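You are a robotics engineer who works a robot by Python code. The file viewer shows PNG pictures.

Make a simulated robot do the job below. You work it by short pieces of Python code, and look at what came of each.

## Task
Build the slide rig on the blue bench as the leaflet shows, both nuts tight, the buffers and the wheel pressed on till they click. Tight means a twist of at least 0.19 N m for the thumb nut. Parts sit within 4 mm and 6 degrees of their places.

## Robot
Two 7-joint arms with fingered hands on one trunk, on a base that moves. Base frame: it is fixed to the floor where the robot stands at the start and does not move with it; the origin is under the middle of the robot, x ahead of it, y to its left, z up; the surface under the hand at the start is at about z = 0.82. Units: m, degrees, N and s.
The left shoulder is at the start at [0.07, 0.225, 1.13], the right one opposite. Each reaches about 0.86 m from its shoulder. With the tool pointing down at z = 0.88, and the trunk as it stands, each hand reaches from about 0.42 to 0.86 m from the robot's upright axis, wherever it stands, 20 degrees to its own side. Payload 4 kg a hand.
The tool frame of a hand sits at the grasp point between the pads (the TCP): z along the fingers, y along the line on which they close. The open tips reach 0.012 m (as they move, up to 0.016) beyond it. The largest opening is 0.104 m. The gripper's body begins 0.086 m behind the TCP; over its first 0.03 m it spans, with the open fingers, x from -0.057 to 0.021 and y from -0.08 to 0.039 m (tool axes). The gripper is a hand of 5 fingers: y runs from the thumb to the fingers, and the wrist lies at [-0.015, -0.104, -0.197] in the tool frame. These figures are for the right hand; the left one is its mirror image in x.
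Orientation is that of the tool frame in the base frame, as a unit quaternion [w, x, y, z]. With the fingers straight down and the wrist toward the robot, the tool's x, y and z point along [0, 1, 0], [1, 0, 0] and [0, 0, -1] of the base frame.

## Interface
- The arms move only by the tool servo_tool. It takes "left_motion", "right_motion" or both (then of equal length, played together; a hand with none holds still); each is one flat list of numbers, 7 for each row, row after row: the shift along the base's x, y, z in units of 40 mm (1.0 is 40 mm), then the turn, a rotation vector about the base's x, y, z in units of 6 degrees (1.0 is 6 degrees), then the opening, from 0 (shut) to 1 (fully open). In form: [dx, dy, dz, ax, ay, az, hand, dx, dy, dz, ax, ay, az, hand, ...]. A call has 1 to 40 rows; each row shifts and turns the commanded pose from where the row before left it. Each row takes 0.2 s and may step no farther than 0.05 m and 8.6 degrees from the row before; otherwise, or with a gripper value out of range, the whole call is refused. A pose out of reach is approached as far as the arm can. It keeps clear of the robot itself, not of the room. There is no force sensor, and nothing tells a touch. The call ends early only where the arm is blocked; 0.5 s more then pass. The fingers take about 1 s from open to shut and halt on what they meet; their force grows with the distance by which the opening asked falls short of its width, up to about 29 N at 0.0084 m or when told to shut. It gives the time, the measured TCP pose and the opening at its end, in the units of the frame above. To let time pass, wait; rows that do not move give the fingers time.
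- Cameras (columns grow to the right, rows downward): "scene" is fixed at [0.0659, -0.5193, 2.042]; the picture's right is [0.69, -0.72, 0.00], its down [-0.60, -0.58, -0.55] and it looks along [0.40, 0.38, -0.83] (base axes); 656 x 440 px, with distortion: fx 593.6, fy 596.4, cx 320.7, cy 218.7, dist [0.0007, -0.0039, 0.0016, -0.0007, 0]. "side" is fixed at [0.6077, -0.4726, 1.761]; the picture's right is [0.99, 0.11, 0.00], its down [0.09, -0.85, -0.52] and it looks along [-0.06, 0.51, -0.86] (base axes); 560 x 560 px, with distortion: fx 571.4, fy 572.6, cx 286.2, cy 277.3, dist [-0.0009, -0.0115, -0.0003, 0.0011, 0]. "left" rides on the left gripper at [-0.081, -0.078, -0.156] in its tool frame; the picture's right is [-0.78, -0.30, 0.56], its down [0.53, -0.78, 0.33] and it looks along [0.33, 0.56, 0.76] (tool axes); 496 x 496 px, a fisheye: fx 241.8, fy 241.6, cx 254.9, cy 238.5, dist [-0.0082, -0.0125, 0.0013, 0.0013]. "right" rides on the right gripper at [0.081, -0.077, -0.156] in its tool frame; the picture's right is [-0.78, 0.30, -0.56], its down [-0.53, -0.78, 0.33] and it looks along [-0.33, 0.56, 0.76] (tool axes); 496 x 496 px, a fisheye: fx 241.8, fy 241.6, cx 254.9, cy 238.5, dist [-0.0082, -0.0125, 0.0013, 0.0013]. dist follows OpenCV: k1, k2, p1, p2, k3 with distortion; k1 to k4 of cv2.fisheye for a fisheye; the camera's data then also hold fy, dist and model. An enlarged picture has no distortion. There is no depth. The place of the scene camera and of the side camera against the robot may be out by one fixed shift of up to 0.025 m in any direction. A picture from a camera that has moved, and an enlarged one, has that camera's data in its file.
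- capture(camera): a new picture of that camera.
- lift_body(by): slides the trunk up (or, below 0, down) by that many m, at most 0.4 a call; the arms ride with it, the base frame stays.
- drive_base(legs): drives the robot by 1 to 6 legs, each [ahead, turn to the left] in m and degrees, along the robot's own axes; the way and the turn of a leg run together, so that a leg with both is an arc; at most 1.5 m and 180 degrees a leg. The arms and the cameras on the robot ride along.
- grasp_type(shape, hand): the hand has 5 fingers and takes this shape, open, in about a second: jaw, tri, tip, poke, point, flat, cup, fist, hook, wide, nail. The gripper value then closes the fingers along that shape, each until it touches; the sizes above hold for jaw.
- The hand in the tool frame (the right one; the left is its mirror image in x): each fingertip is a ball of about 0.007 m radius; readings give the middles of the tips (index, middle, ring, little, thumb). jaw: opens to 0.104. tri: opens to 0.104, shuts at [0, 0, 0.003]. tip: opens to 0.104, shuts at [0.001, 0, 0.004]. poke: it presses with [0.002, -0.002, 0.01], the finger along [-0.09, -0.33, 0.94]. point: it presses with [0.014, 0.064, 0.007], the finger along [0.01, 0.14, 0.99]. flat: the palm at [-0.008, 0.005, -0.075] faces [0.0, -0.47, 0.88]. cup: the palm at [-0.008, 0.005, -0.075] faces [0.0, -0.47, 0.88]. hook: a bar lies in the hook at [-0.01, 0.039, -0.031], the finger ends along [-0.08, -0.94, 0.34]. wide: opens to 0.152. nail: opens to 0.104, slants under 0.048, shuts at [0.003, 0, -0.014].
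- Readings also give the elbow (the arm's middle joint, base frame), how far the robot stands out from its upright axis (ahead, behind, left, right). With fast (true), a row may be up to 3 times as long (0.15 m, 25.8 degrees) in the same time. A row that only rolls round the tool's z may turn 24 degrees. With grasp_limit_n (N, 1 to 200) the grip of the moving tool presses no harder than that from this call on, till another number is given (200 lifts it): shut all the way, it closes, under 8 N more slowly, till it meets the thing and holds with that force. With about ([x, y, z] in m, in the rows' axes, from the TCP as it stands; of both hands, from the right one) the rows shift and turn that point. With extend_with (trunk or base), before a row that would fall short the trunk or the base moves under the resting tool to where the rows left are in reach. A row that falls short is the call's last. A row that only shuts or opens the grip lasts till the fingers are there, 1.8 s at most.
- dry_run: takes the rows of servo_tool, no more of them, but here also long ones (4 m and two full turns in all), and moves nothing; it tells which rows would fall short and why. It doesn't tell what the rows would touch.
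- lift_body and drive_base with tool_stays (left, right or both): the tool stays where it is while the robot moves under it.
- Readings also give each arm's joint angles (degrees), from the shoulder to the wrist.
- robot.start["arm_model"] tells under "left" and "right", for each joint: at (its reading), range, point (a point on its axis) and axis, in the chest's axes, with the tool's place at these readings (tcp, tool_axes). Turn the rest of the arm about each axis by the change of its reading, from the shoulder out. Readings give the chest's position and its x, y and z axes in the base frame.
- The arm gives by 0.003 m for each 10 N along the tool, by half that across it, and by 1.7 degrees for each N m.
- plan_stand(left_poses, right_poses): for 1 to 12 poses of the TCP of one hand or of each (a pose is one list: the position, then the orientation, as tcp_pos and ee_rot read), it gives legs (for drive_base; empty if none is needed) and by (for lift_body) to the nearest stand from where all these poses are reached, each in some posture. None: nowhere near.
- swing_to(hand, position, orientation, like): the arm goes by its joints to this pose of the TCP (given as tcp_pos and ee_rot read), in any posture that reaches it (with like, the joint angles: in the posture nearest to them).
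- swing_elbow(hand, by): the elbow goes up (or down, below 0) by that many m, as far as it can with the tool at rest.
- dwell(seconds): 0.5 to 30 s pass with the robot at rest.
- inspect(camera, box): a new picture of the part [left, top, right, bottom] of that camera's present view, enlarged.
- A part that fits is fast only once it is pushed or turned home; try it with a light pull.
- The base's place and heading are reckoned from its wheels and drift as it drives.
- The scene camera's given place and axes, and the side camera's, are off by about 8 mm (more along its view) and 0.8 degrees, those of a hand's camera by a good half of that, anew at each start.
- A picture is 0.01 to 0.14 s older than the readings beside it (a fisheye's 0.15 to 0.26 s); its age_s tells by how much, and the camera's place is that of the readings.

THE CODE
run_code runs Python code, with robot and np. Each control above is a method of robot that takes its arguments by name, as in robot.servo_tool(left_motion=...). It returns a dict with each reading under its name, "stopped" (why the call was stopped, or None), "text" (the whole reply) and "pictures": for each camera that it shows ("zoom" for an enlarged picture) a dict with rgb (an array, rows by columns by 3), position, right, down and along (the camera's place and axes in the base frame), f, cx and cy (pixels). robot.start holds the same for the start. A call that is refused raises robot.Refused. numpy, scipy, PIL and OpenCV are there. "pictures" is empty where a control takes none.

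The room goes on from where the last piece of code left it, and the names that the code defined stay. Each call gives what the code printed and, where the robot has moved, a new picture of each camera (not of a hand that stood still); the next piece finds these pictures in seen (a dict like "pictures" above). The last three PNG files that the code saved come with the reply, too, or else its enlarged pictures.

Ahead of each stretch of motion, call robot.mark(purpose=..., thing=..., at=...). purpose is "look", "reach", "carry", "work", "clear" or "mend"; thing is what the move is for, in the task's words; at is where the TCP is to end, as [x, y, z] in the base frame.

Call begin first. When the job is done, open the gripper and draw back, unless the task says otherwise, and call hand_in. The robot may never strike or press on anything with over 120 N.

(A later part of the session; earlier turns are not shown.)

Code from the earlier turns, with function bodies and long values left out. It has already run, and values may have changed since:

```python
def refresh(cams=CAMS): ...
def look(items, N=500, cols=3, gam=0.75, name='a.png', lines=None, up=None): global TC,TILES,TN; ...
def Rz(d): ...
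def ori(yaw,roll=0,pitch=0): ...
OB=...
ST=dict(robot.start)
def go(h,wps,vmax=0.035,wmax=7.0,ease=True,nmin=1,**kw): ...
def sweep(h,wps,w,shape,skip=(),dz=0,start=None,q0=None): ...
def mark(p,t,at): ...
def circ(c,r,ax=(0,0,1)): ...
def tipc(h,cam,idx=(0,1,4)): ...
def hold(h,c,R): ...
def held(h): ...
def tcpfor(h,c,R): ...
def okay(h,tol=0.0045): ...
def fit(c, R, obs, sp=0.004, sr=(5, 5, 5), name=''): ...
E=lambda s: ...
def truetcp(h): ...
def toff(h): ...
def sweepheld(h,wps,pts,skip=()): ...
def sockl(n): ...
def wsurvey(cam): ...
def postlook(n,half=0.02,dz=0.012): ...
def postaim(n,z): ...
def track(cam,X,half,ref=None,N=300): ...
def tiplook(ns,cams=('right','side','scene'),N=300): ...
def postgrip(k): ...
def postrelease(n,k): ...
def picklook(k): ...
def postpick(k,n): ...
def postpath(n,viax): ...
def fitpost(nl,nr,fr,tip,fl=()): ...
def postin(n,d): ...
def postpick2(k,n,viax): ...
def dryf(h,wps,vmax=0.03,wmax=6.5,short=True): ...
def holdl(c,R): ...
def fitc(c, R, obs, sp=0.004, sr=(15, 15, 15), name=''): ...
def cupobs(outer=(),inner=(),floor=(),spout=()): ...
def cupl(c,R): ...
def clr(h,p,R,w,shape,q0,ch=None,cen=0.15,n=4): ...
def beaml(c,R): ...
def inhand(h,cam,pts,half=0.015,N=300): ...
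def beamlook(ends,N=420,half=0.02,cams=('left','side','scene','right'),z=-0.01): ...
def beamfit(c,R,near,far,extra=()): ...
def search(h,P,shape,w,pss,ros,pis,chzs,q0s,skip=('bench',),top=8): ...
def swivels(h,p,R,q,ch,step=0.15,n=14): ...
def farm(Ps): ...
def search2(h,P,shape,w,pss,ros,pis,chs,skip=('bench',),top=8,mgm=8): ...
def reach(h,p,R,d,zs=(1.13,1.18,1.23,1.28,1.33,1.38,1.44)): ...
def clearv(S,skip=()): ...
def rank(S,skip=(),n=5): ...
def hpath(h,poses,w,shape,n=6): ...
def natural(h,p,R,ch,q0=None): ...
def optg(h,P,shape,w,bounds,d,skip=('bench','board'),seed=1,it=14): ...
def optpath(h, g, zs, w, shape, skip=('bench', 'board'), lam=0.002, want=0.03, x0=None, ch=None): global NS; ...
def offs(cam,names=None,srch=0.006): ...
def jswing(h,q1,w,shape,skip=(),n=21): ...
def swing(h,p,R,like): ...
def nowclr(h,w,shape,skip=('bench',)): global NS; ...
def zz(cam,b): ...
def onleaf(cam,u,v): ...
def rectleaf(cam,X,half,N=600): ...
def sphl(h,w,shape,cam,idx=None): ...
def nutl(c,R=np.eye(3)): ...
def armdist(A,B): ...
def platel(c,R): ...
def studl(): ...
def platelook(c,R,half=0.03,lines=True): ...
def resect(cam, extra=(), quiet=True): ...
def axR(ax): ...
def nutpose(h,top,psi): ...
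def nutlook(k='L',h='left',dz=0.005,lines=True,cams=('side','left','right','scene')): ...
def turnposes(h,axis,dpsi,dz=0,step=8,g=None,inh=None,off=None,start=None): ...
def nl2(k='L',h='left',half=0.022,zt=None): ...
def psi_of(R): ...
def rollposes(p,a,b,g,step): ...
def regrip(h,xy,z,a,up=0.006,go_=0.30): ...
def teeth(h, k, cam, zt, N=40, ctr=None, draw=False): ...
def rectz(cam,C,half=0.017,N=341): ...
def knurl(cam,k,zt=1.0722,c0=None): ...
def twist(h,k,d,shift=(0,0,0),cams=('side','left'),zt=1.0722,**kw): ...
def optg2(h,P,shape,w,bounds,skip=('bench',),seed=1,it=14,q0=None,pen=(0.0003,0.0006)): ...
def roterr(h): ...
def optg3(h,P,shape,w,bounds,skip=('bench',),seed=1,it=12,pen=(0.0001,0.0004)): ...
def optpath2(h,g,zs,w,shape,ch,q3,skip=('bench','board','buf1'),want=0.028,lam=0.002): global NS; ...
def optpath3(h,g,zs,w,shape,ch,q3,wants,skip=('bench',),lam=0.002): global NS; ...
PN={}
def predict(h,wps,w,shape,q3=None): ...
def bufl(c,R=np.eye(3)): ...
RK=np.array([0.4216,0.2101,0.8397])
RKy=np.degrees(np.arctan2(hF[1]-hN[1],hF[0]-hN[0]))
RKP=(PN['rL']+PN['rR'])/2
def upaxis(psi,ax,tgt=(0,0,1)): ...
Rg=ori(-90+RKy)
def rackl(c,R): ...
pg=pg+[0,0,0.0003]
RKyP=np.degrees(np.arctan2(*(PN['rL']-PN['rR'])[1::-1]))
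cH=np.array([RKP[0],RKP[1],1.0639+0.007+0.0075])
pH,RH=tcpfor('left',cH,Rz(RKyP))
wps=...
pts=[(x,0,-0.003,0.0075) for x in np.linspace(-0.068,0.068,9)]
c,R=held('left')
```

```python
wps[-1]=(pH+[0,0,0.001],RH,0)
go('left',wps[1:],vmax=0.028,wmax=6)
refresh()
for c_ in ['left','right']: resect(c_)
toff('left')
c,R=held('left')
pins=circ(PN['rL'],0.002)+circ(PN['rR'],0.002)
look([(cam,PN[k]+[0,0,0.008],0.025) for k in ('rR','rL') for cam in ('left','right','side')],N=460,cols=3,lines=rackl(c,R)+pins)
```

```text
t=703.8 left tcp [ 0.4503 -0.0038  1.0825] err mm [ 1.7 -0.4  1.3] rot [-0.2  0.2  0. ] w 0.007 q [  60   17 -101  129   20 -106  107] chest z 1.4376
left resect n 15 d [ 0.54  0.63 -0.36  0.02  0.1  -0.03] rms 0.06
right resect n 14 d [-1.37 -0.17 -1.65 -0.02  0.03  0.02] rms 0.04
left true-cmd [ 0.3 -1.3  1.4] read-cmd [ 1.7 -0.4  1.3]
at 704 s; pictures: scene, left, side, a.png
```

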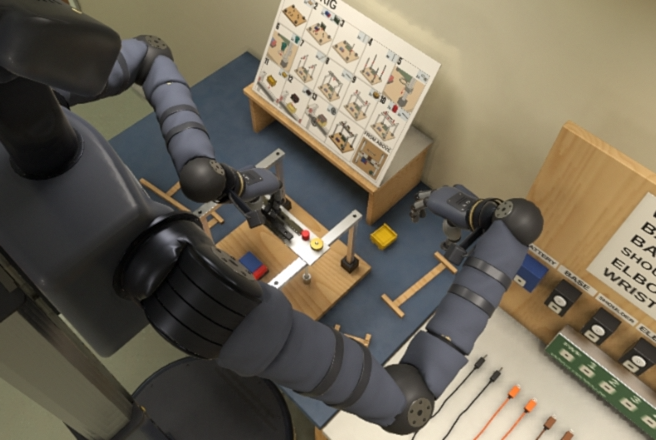

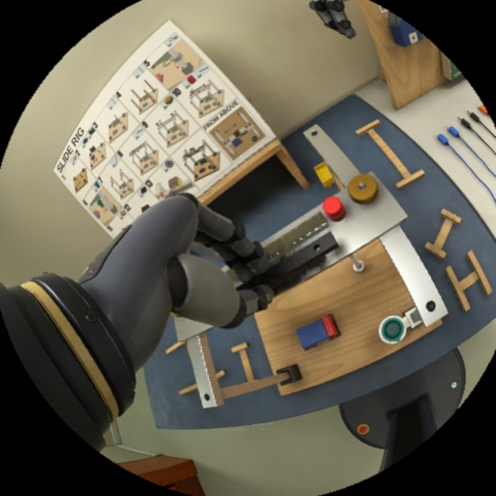

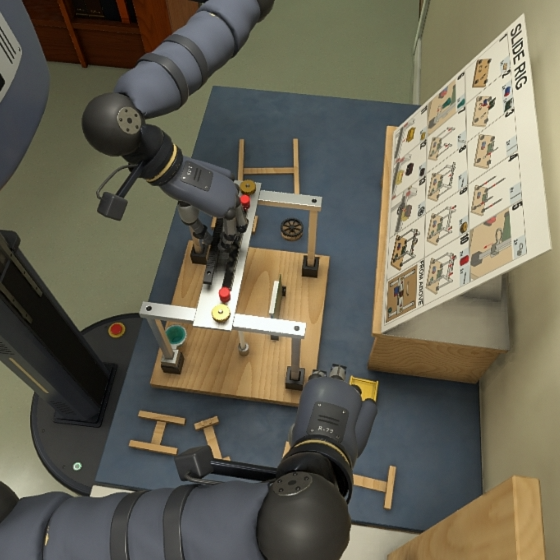

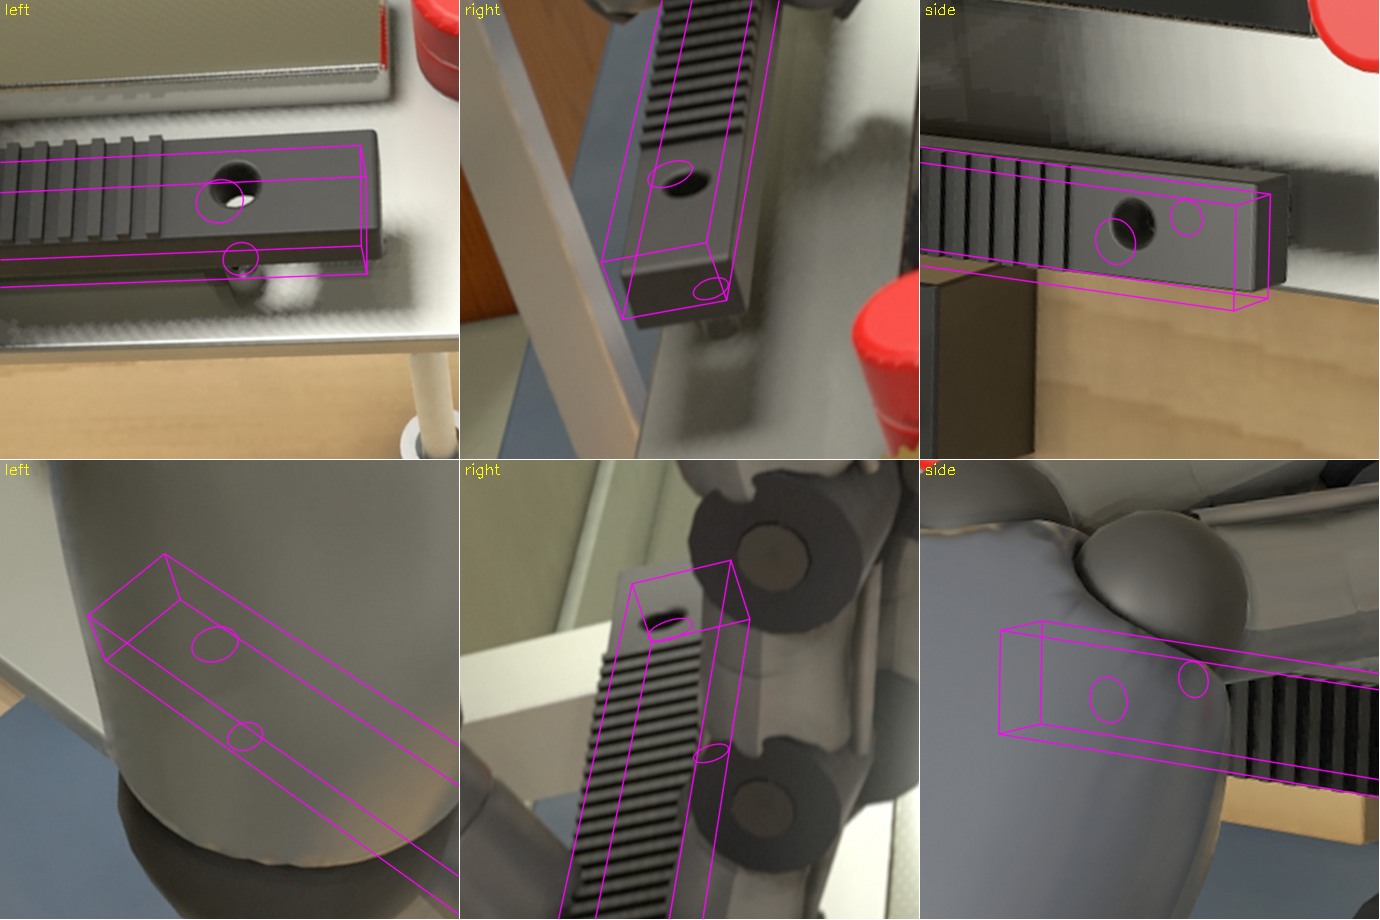

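```python
look([(cam,PN['rR']+[0,0,0.008],0.025) for cam in ('left','right','side')]+[('scene',PN['rL']+[0,0,0.008],0.025),('right',PN['rL']+[0,0,0.008],0.025),('scene',PN['rR']+[0,0,0.008],0.025)],N=460,cols=3)
```

```text
at 704 s; pictures: a.png
```

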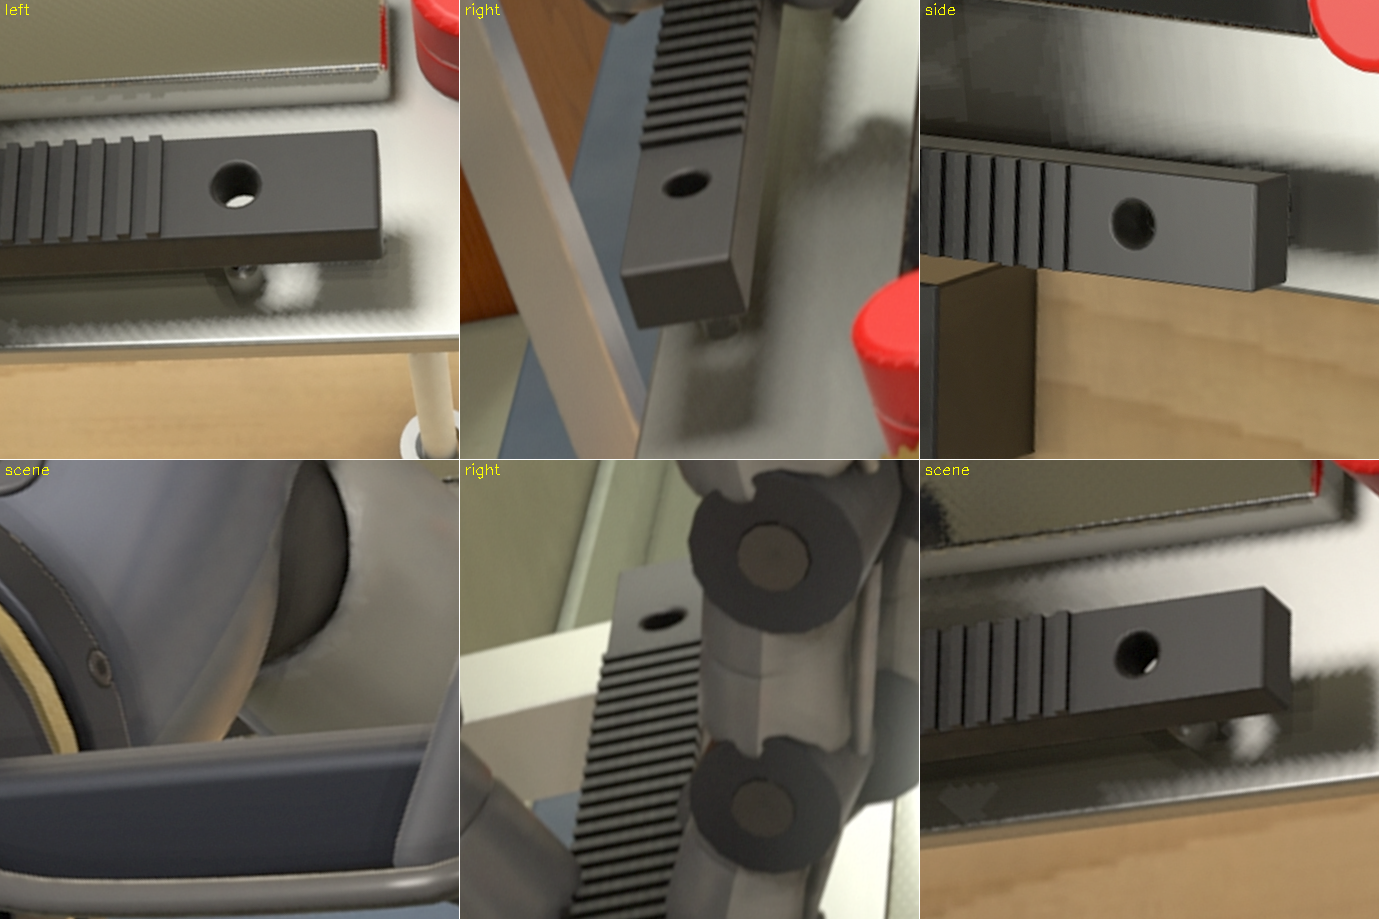

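```python
hR=(-0.0552,0,0);hL=(0.0552,0,0);e=-0.07;w=0.00575;t=-0.0075
obs=[(xy,hR) for xy in [(236,184),(687,183),(1134,223),(1137,654)]]+[((663,619),hL),((618,573),(0.07,w,0))]
obs+=[(xy,(e,w,0)) for xy in [(378,228),(621,276),(1252,291),(1265,688)]]+[(xy,(e,-w,0)) for xy in [(376,130),(729,259),(1256,183),(1263,588)]]
obs+=[(xy,(e,w,t)) for xy in [(381,258),(639,329),(1286,281),(1290,711)]]+[(xy,(e,-w,t)) for xy in [(748,311),(1287,174),(1291,611)]]
cf,Rf=fit(c,R,obs)
for k,hh in (('rR',hR),('rL',hL)): print(k,((cf+Rf@(np.array(hh)+[0,0,t])-PN[k])*1000).round(1))
look([(cam,PN[k]+[0,0,0.004],0.018) for k in ('bR','bL') for cam in ('left','right','side')],N=460,cols=3,lines=bufl(PN['bR']+[0,0,0.008])+bufl(PN['bL']+[0,0,0.008]))
```

```text
fit [ 0.4484 -0.005   1.08  ] shift [ 0.8 -1.6  0.6] rot [1.5 1.8 1.1] sd [0.1 0.1 0.2] [0.1 0.9 0.1] res [-0.3  0.  -0.1 -0.1 -0.1 -0.2 -0.2  0.2  0.1  0.2 -0.1  0.  -0.2 -0.1 -0.1  0.2  0.1  0.1 -0.1  0.  -0.1  0.1  0.1  0.1  0.  -0.  -0.   0.4  0.1  0.2 -0.2
  0.1 -0.1 -0.   0.1  0.2 -0.2  0.1  0.1  0.3 -0.2  0.  -0.2 -0.  -0.1  0.1 -0.1 -0.3  0.   0.1  0.1  0.3 -0.1  0.1 -0.2 -0.2 -0.2 -0.2 -0.   0.   0.2 -0.1
  0.1]
rR [ 1.6 -1.5  7.1]
rL [-0.5 -1.4  9.9]
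at 704 s; pictures: a.png
```

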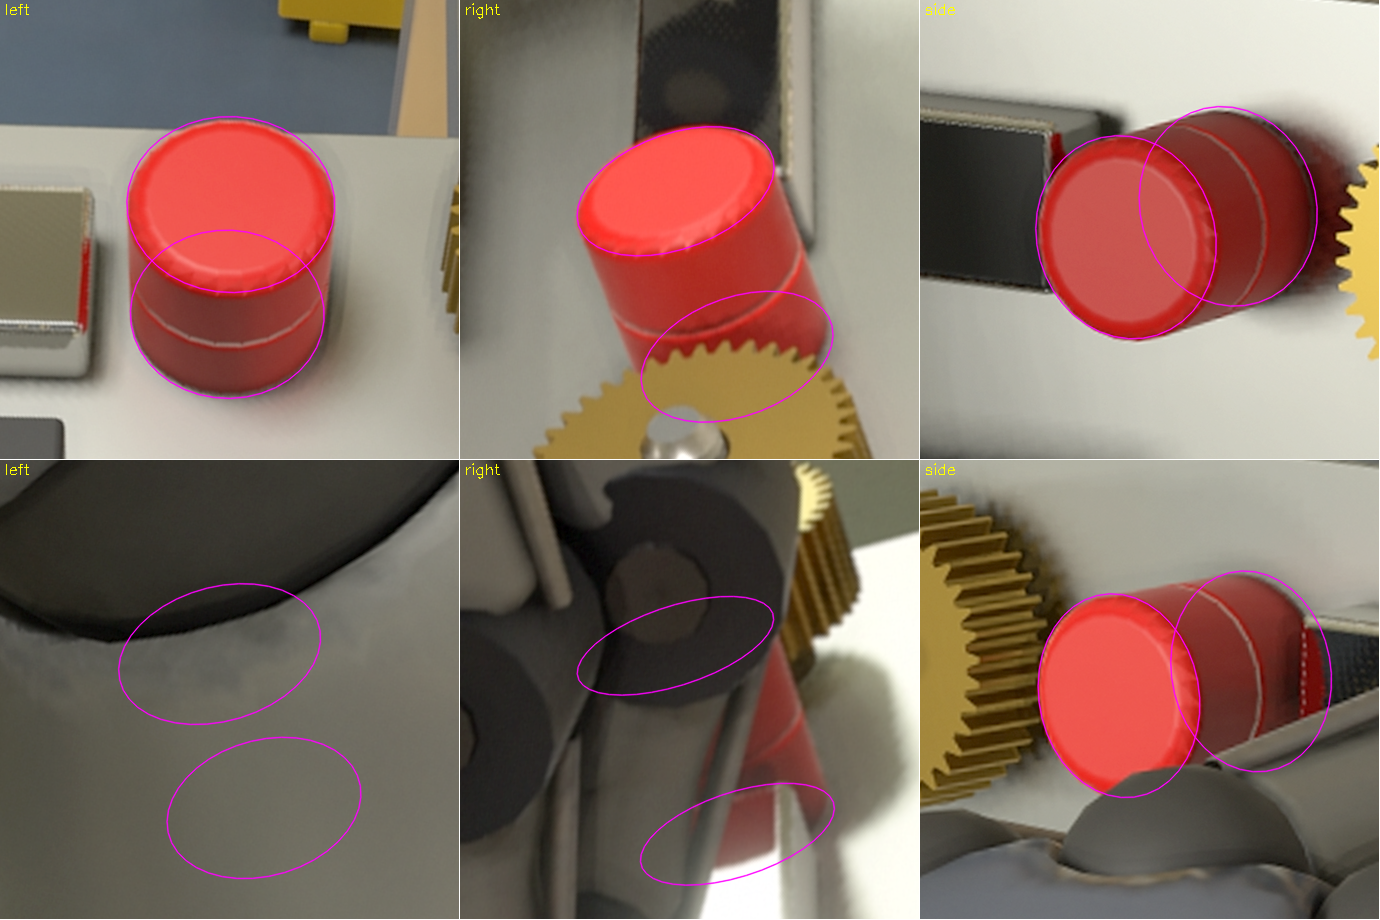

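```python
hold('left',cf,Rf)
p1,R1=tcpfor('left',np.array([RKP[0],RKP[1],1.0639+0.002+0.0075]),Rz(RKyP))
mark('carry','rack',p1-[0,0,0.006])
go('left',[(p1,R1,0)],vmax=0.003,nmin=3)
refresh()
for c_ in ['left','right']: resect(c_)
toff('left')
c,R=held('left')
look([(cam,PN['rR']+[0,0,0.006],0.02) for cam in ('left','right','side')]+[('side',PN['rL']+[0,-0.02,0.006],0.02),('right',PN['rL']+[0,0,0.008],0.02),('scene',PN['rR']+[0,0,0.006],0.02)],N=460,cols=3,lines=rackl(c,R)+pins)
```

```text
t=704.8 left tcp [ 0.4492 -0.0017  1.0755] err mm [ 1.4 -0.   0.9] rot [ 0.2  0.2 -0.1] w 0.007 q [  59   18 -104  130   16 -105  108] chest z 1.4376
left resect n 15 d [ 1.3   1.58 -1.34 -0.13 -0.09  0.07] rms 0.03
right resect n 14 d [-1.32  0.25 -1.45 -0.01  0.03  0.05] rms 0.04
left true-cmd [0.4 0.3 1.2] read-cmd [ 1.4 -0.   0.9]
at 705 s; pictures: scene, left, side, a.png
```

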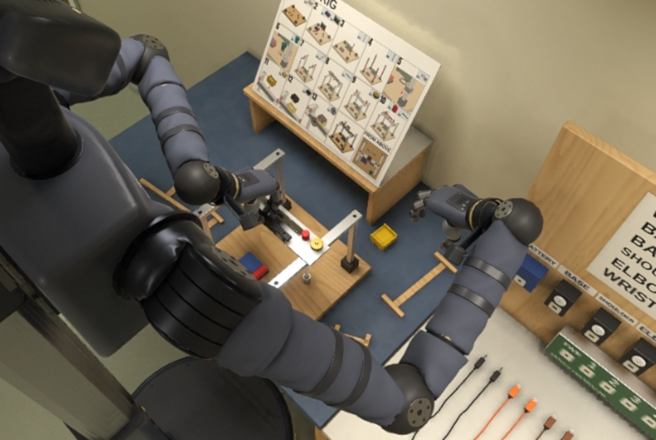

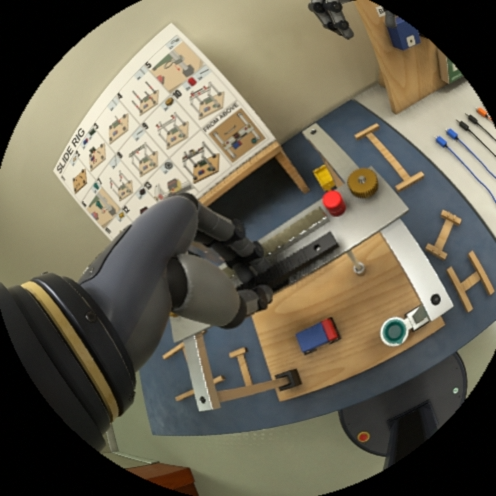

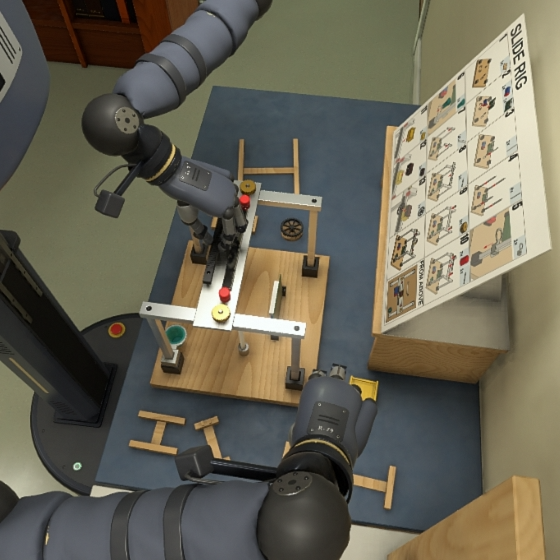

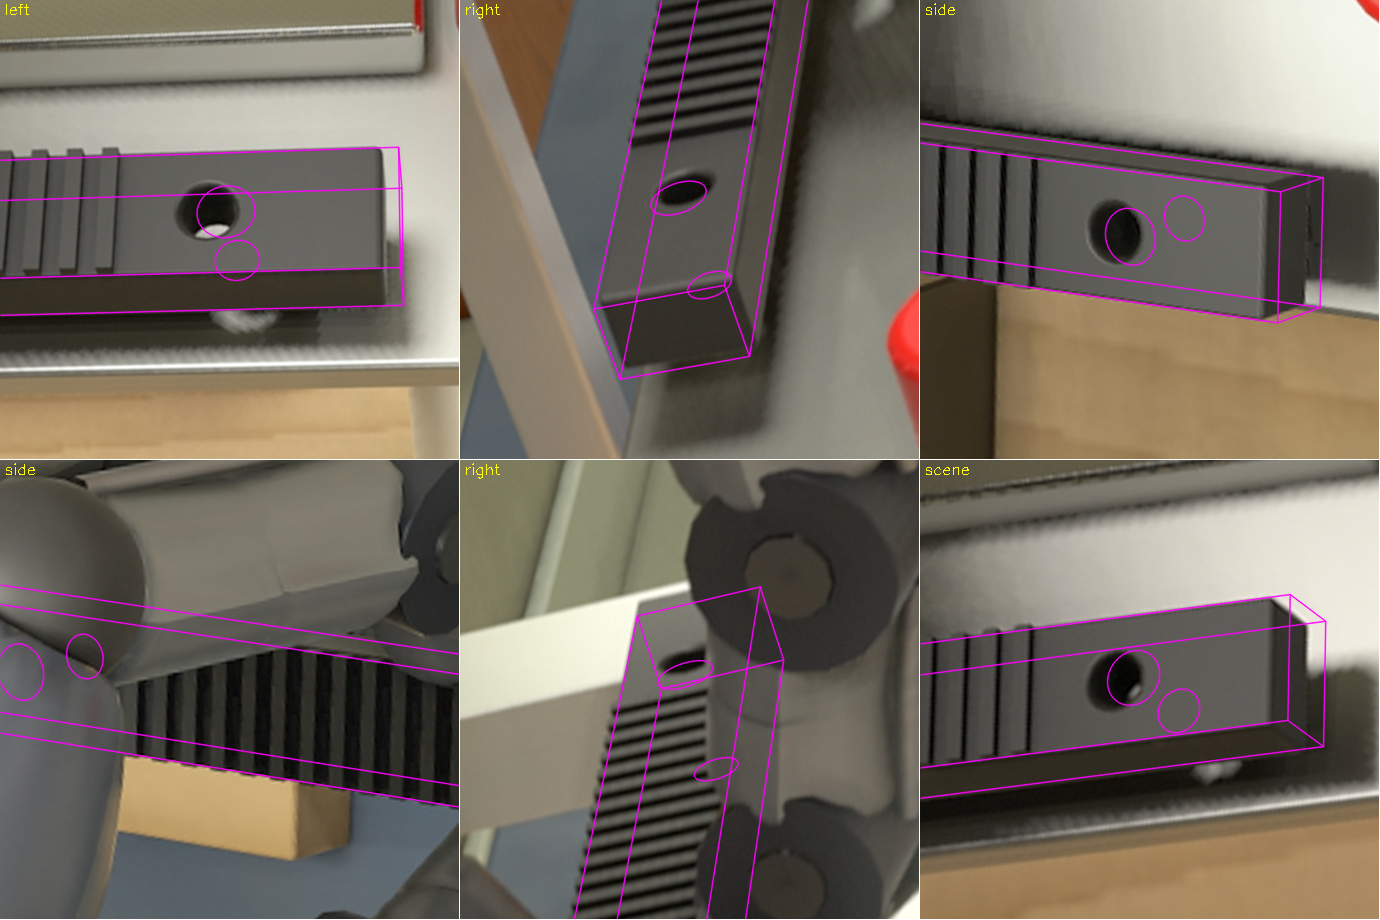

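```python
p2=p1+[-0.0001,-0.0007,-0.0048]
go('left',[(p2,R1,0)],vmax=0.0015,nmin=3)
refresh()
for c_ in ['left','right']: resect(c_)
toff('left')
c=np.array([RKP[0],RKP[1],1.0639+0.002+0.0075-0.0048]);R=Rz(RKyP)
look([(cam,PN['rR']+[0,0,0.003],0.02) for cam in ('left','right','side')]+[('side',PN['rL']+[0,-0.02,0.003],0.02),('right',PN['rL']+[0,0,0.003],0.02),('scene',PN['rR']+[0,0,0.003],0.02)],N=460,cols=3,lines=rackl(c,R))
```

```text
t=706.0 left tcp [ 0.4502 -0.0023  1.0723] err mm [2.5 0.1 2.5] rot [ 0.1 -0.  -0.1] w 0.008 q [  59   18 -104  129   15 -104  108] chest z 1.4388
left resect n 15 d [ 0.05  1.95 -0.44 -0.03  0.    0.03] rms 0.04
right resect n 14 d [-1.23 -0.01 -1.52 -0.01  0.03  0.04] rms 0.03
left true-cmd [ 0.2 -0.7  2.8] read-cmd [2.5 0.1 2.5]
at 706 s; pictures: scene, left, side, a.png
```

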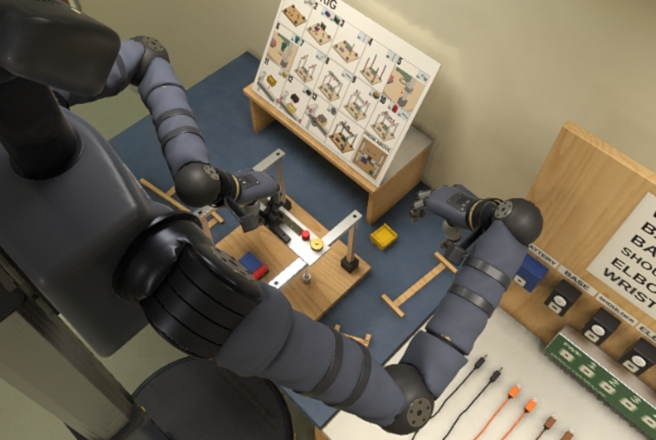

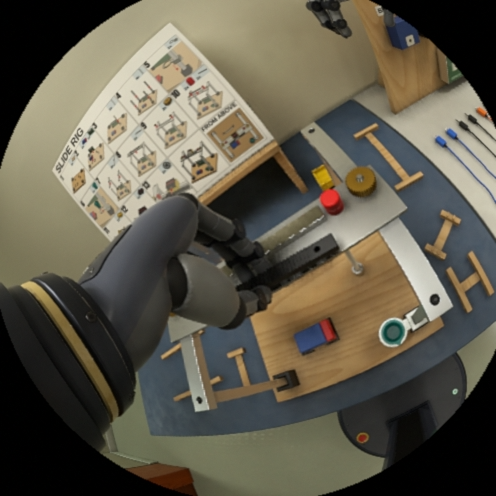

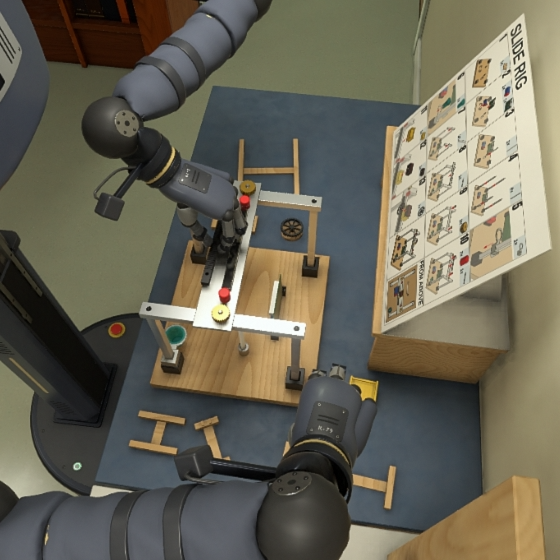

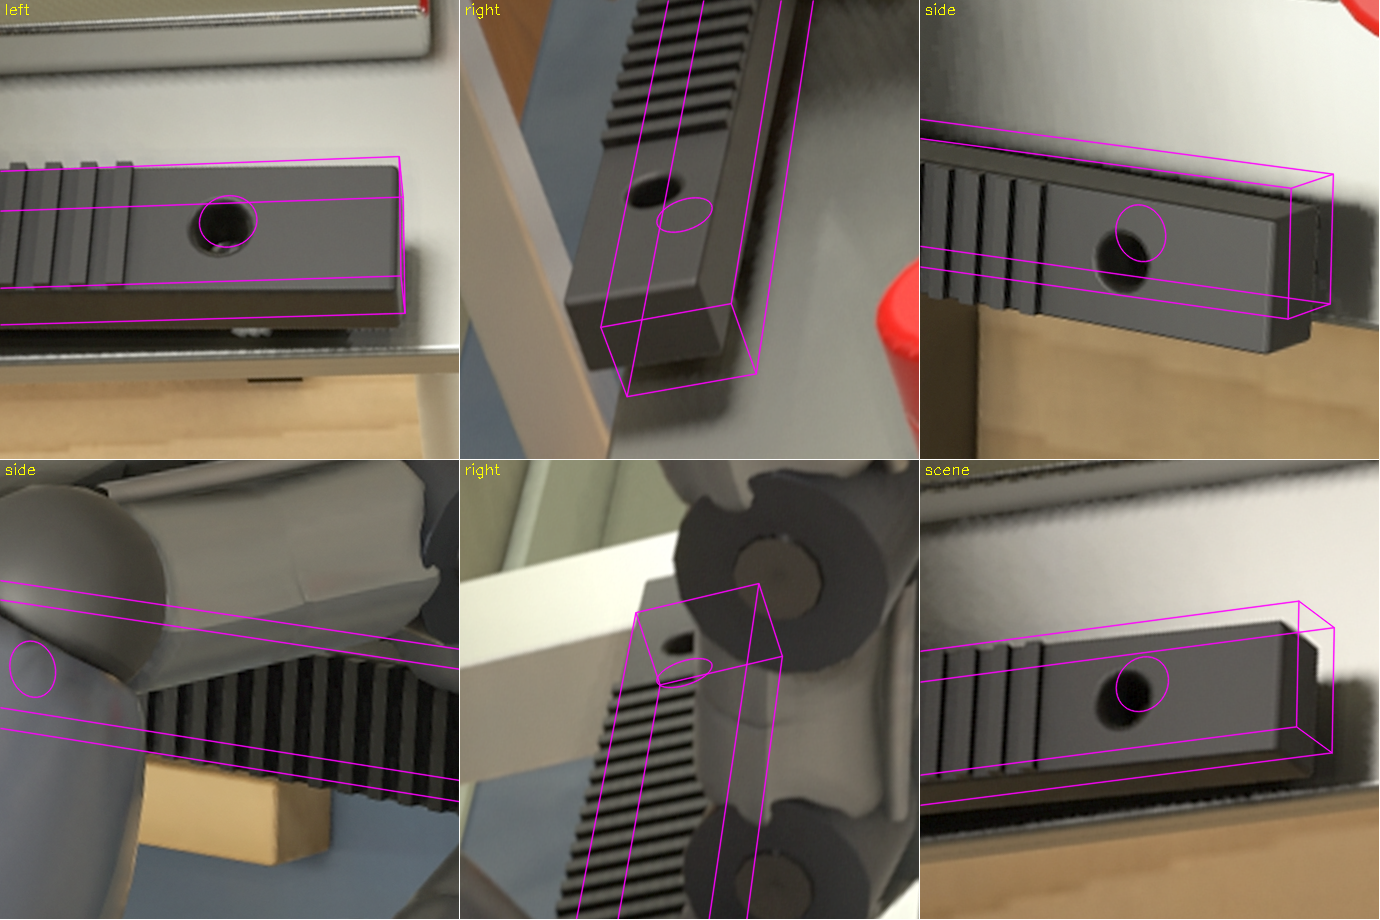

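```python
obs=[(xy,hR) for xy in [(222,226),(654,190),(1122,261),(1124,699)]]+[((646,581),(0.07,w,0))]
obs+=[(xy,(e,w,0)) for xy in [(398,289),(565,304),(1270,351),(1280,748)]]+[(xy,(e,-w,0)) for xy in [(396,166),(695,285),(1273,221),(1281,621)]]
obs+=[(xy,(e,w,t)) for xy in [(401,326),(589,372),(1310,338),(1314,774)]]+[(xy,(e,-w,t)) for xy in [(720,352),(1314,205),(1317,648)]]
cf2,Rf2=fit(c,R,obs)
for k,hh in (('rR',hR),('rL',hL)): print(k,((cf2+Rf2@(np.array(hh)+[0,0,t])-PN[k])*1000).round(1))
look([(cam,PN['bR']+[0,0,0.004],0.018) for cam in ('left','right','side')]+[('side',PN['bL']+[0,0,0.004],0.018),('right',RKP+[0.005,0,0.004],0.03),('left',RKP+[0.005,0,0.004],0.03)],N=460,cols=3,lines=bufl(PN['bR']+[0,0,0.008])+bufl(PN['bL']+[0,0,0.008]))
```

```text
fit [ 0.4472 -0.0031  1.0712] shift [-0.4  0.3  2.6] rot [-0.   0.  -1.7] sd [0.2 0.1 0.2] [0.1 0.9 0.1] res [-0.2  0.2 -0.1 -0.1 -0.1 -0.1  0.   0.   0.   0.1 -0.1 -0.  -0.1  0.   0.   0.   0.3  0.  -0.1 -0.   0.  -0.1  0.2  0.1  0.2  0.1  0.1 -0.1 -0.  -0.  -0.1
  0.1  0.2 -0.  -0.1 -0.   0.2 -0.3 -0.1 -0.   0.2 -0.   0.  -0.1 -0.1  0.1  0.  -0.   0.2 -0.   0.1 -0.1 -0.1 -0.  -0.2 -0.2 -0.1  0.2 -0.2 -0. ]
rR [-2.1  0.3 -0.2]
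rL [ 1.2  0.2 -0.2]
at 706 s; pictures: a.png
```

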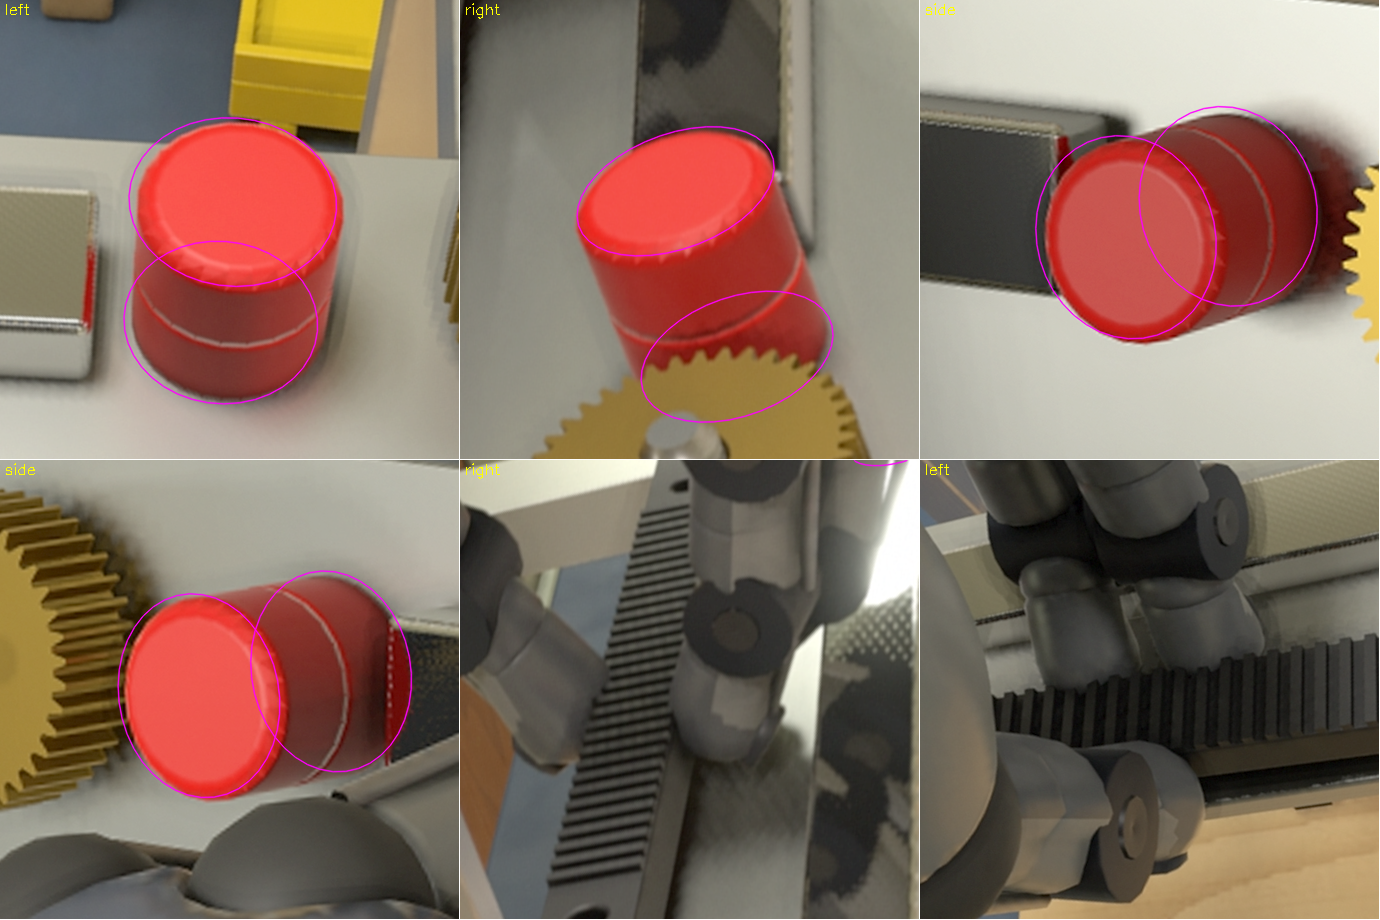

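```python
p3=p2+[0,0,0.0038]
mark('mend','rack',p3)
R3=Rz(0.8)@R1
go('left',[(p3,R3,0)],vmax=0.002,nmin=2)
def rview():
    refresh()
    for c_ in ['left','right']: resect(c_)
    toff('left')
def rlook(dz,lines=None):
    look([(cam,PN['rR']+[0,0,dz],0.02) for cam in ('left','right','side')]+[('side',PN['bR']+[0,0,0.004],0.02),('right',PN['rL']+[0,0,dz],0.02),('scene',PN['rR']+[0,0,dz],0.02)],N=460,cols=3,lines=lines)
rview();c=np.array([RKP[0],RKP[1],1.0639+0.0015+0.0075]);rlook(0.005,rackl(c,R)+bufl(PN['bR']+[0,0,0.008]))
```

```text
t=707.3 left tcp [ 0.4491 -0.0036  1.0728] err mm [ 1.4 -1.2 -0.8] rot [-0.   0.2  0.1] w 0.008 q [  58   18 -104  129   15 -105  108] chest z 1.4388
left resect n 14 d [ 1.39  0.75 -2.27  0.28  0.24  0.34] rms 0.05
right resect n 14 d [-1.37  0.04 -1.45 -0.01  0.02  0.04] rms 0.03
left true-cmd [-0.7 -1.2  0.2] read-cmd [ 1.4 -1.2 -0.8]
at 707 s; pictures: scene, side, a.png
```

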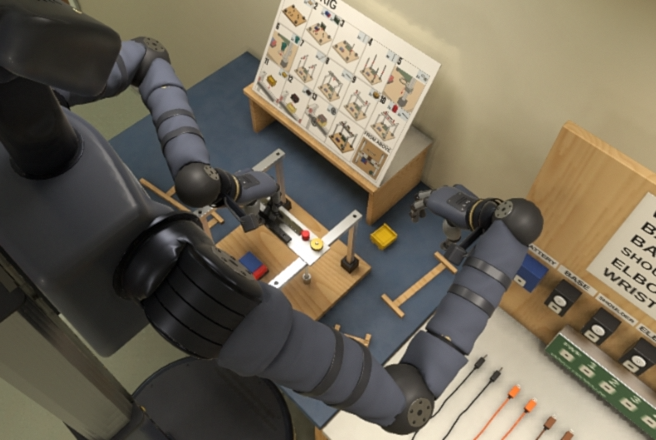

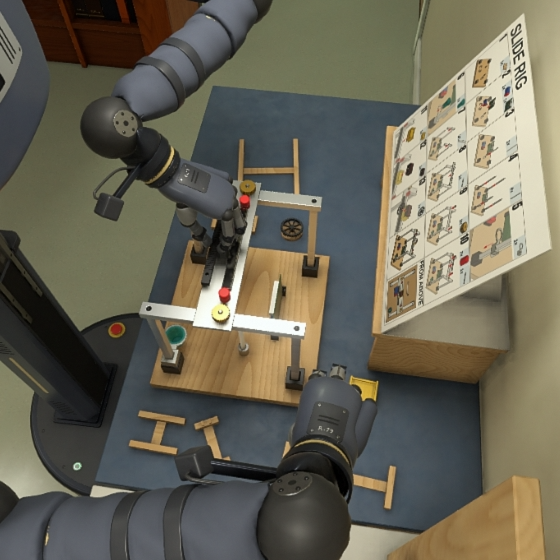

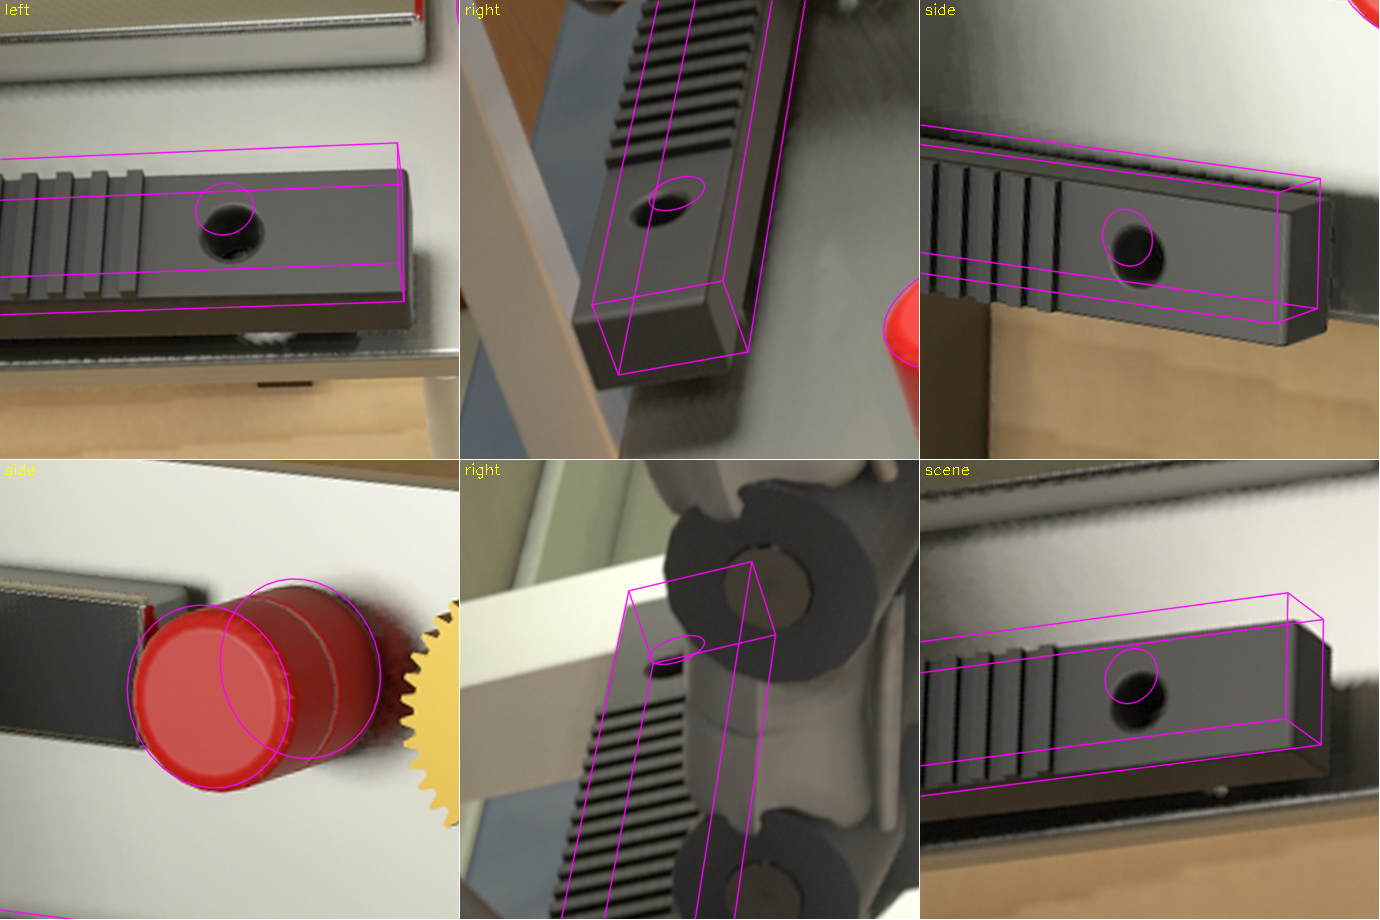

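```python
obs=[(xy,hR) for xy in [(231,233),(659,211),(1137,257),(1138,701)]]+[((628,607),(0.07,w,0))]
obs+=[(xy,(e,w,0)) for xy in [(409,291),(573,324),(1286,346),(1294,749)]]+[(xy,(e,-w,0)) for xy in [(407,169),(704,301),(1289,213),(1296,621)]]
obs+=[(xy,(e,w,t)) for xy in [(411,327),(598,392),(1327,331),(1329,775)]]+[(xy,(e,-w,t)) for xy in [(729,370),(1331,200),(1331,648)]]
cf2,Rf2=fit(c,R,obs)
for k,hh in (('rR',hR),('rL',hL)): print(k,((cf2+Rf2@(np.array(hh)+[0,0,t])-PN[k])*1000).round(1))
```

```text
fit [ 0.4463 -0.0038  1.0716] shift [-1.3 -0.4 -1.3] rot [-0.1  0.1 -0.7] sd [0.2 0.1 0.2] [0.1 0.9 0.1] res [-0.1  0.1 -0.1 -0.  -0.  -0.  -0.  -0.1 -0.   0.  -0.2 -0.1 -0.   0.   0.  -0.   0.4 -0.  -0.1  0.1  0.1  0.1  0.1  0.1  0.3 -0.1  0.1 -0.1  0.3 -0.1 -0.2
  0.   0.1 -0.1 -0.   0.   0.2 -0.2 -0.  -0.2  0.2 -0.1 -0.  -0.  -0.   0.1  0.  -0.   0.3 -0.1  0.1 -0.2 -0.1 -0.  -0.  -0.  -0.   0.2 -0.2 -0. ]
rR [-2.  -0.4  0.2]
rL [-0.6 -0.4  0.1]
at 707 s; pictures: none, as the robot has not moved
```

```python
p4=p3+[0.0008,0.0001,0.0];R4=Rz(0.7)@R3
mark('carry','rack',p4-[0,0,0.005])
go('left',[(p4,R4,0)],vmax=0.002,nmin=2)
rview();c=np.array([RKP[0],RKP[1],1.0639+0.0075]);rlook(0.005,rackl(c,R)+bufl(PN['bR']+[0,0,0.008]))
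```

```text
t=708.0 left tcp [ 0.4496 -0.0037  1.0731] err mm [ 1.1 -1.4 -0.5] rot [ 0.1  0.1 -0.1] w 0.008 q [  58   18 -103  129   16 -106  108] chest z 1.4388
left resect n 14 d [ 0.68  1.37 -0.37 -0.01  0.06  0.06] rms 0.04
right resect n 14 d [-1.33  0.07 -1.45 -0.01  0.03  0.04] rms 0.04
left true-cmd [-0.3 -0.8  0.3] read-cmd [ 1.1 -1.4 -0.5]
at 708 s; pictures: scene, side, a.png
```

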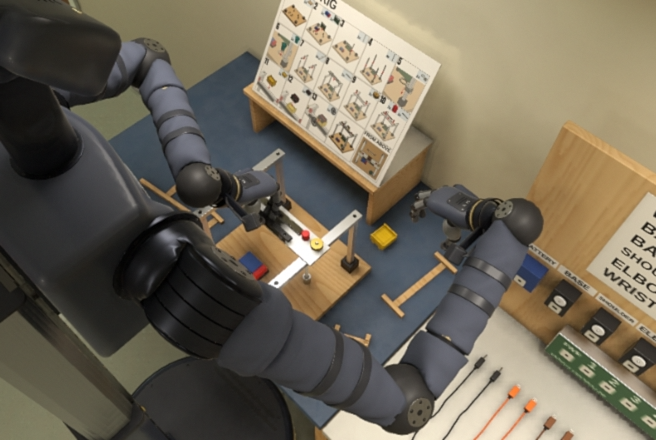

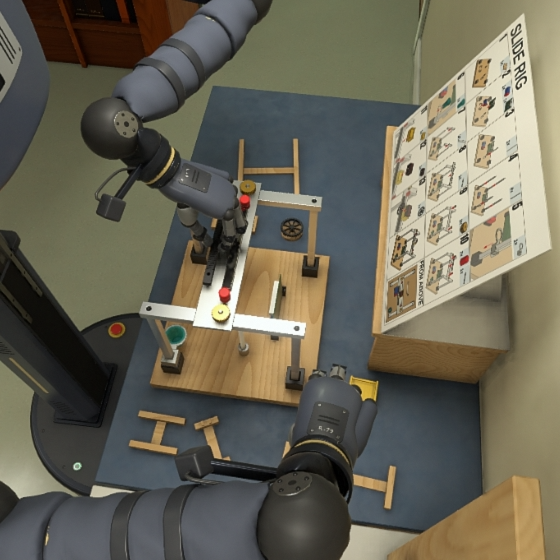

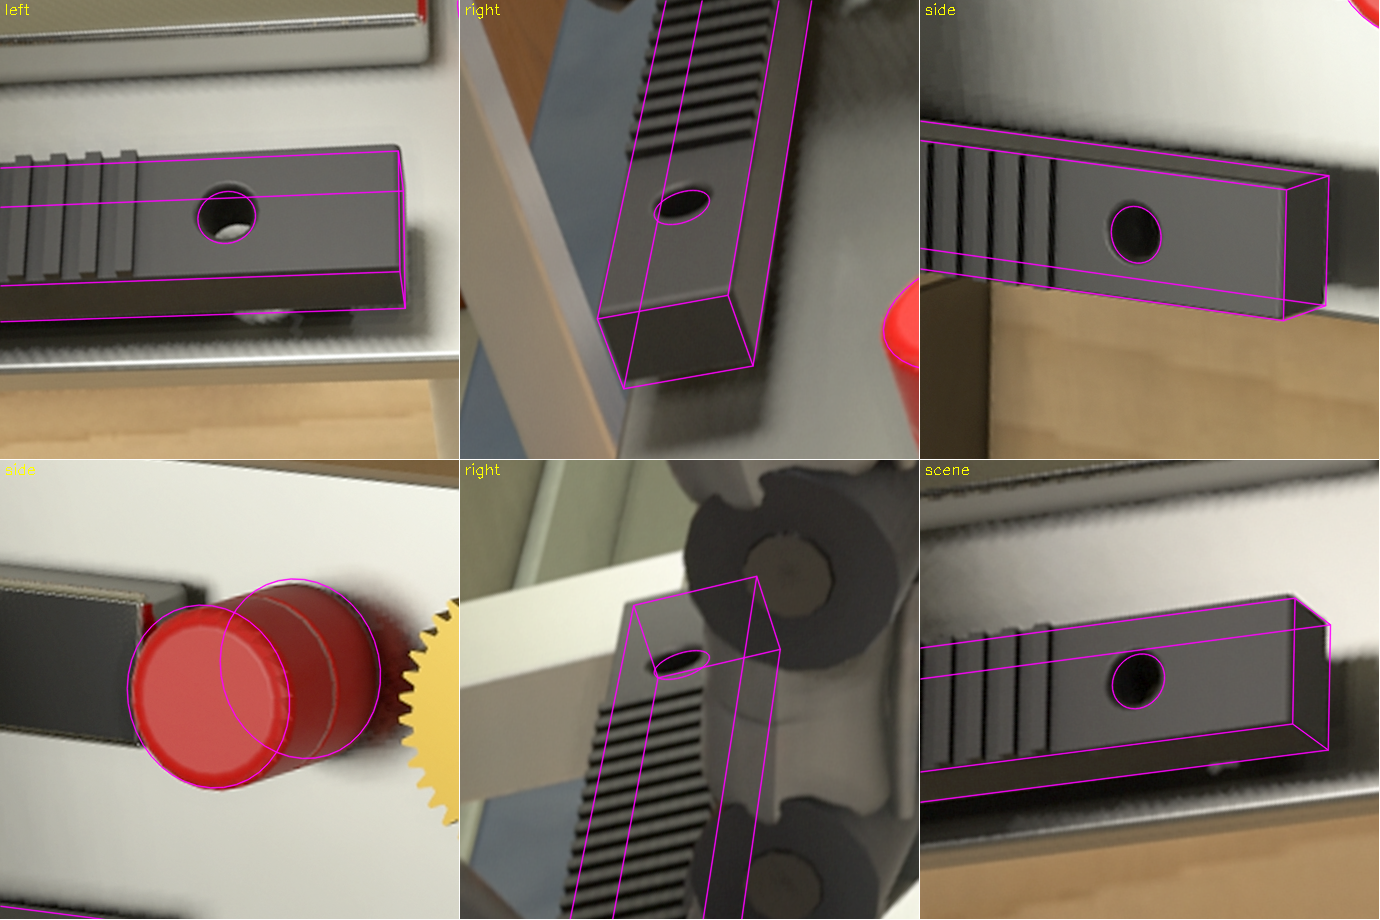

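```python
p5=p4+[0.0001,0,-0.0048]
go('left',[(p5,R4,0)],vmax=0.0015,nmin=3)
rview();c=np.array([RKP[0],RKP[1],1.0639+0.0075-0.0035]);rlook(0.003,rackl(c,R)+bufl(PN['bR']+[0,0,0.008]))
```

```text
t=709.3 left tcp [ 0.4501 -0.0025  1.0712] err mm [ 1.5 -0.2  2.4] rot [ 0.1  0.1 -0.1] w 0.008 q [  58   18 -104  128   15 -105  108] chest z 1.4388
left resect n 15 d [-0.12  0.22 -1.08 -0.01  0.17  0.09] rms 0.04
right resect n 14 d [-1.25  0.12 -1.42 -0.01  0.02  0.05] rms 0.03
left true-cmd [ 0.3 -1.4  1.6] read-cmd [ 1.5 -0.2  2.4]
at 709 s; pictures: scene, left, side, a.png
```

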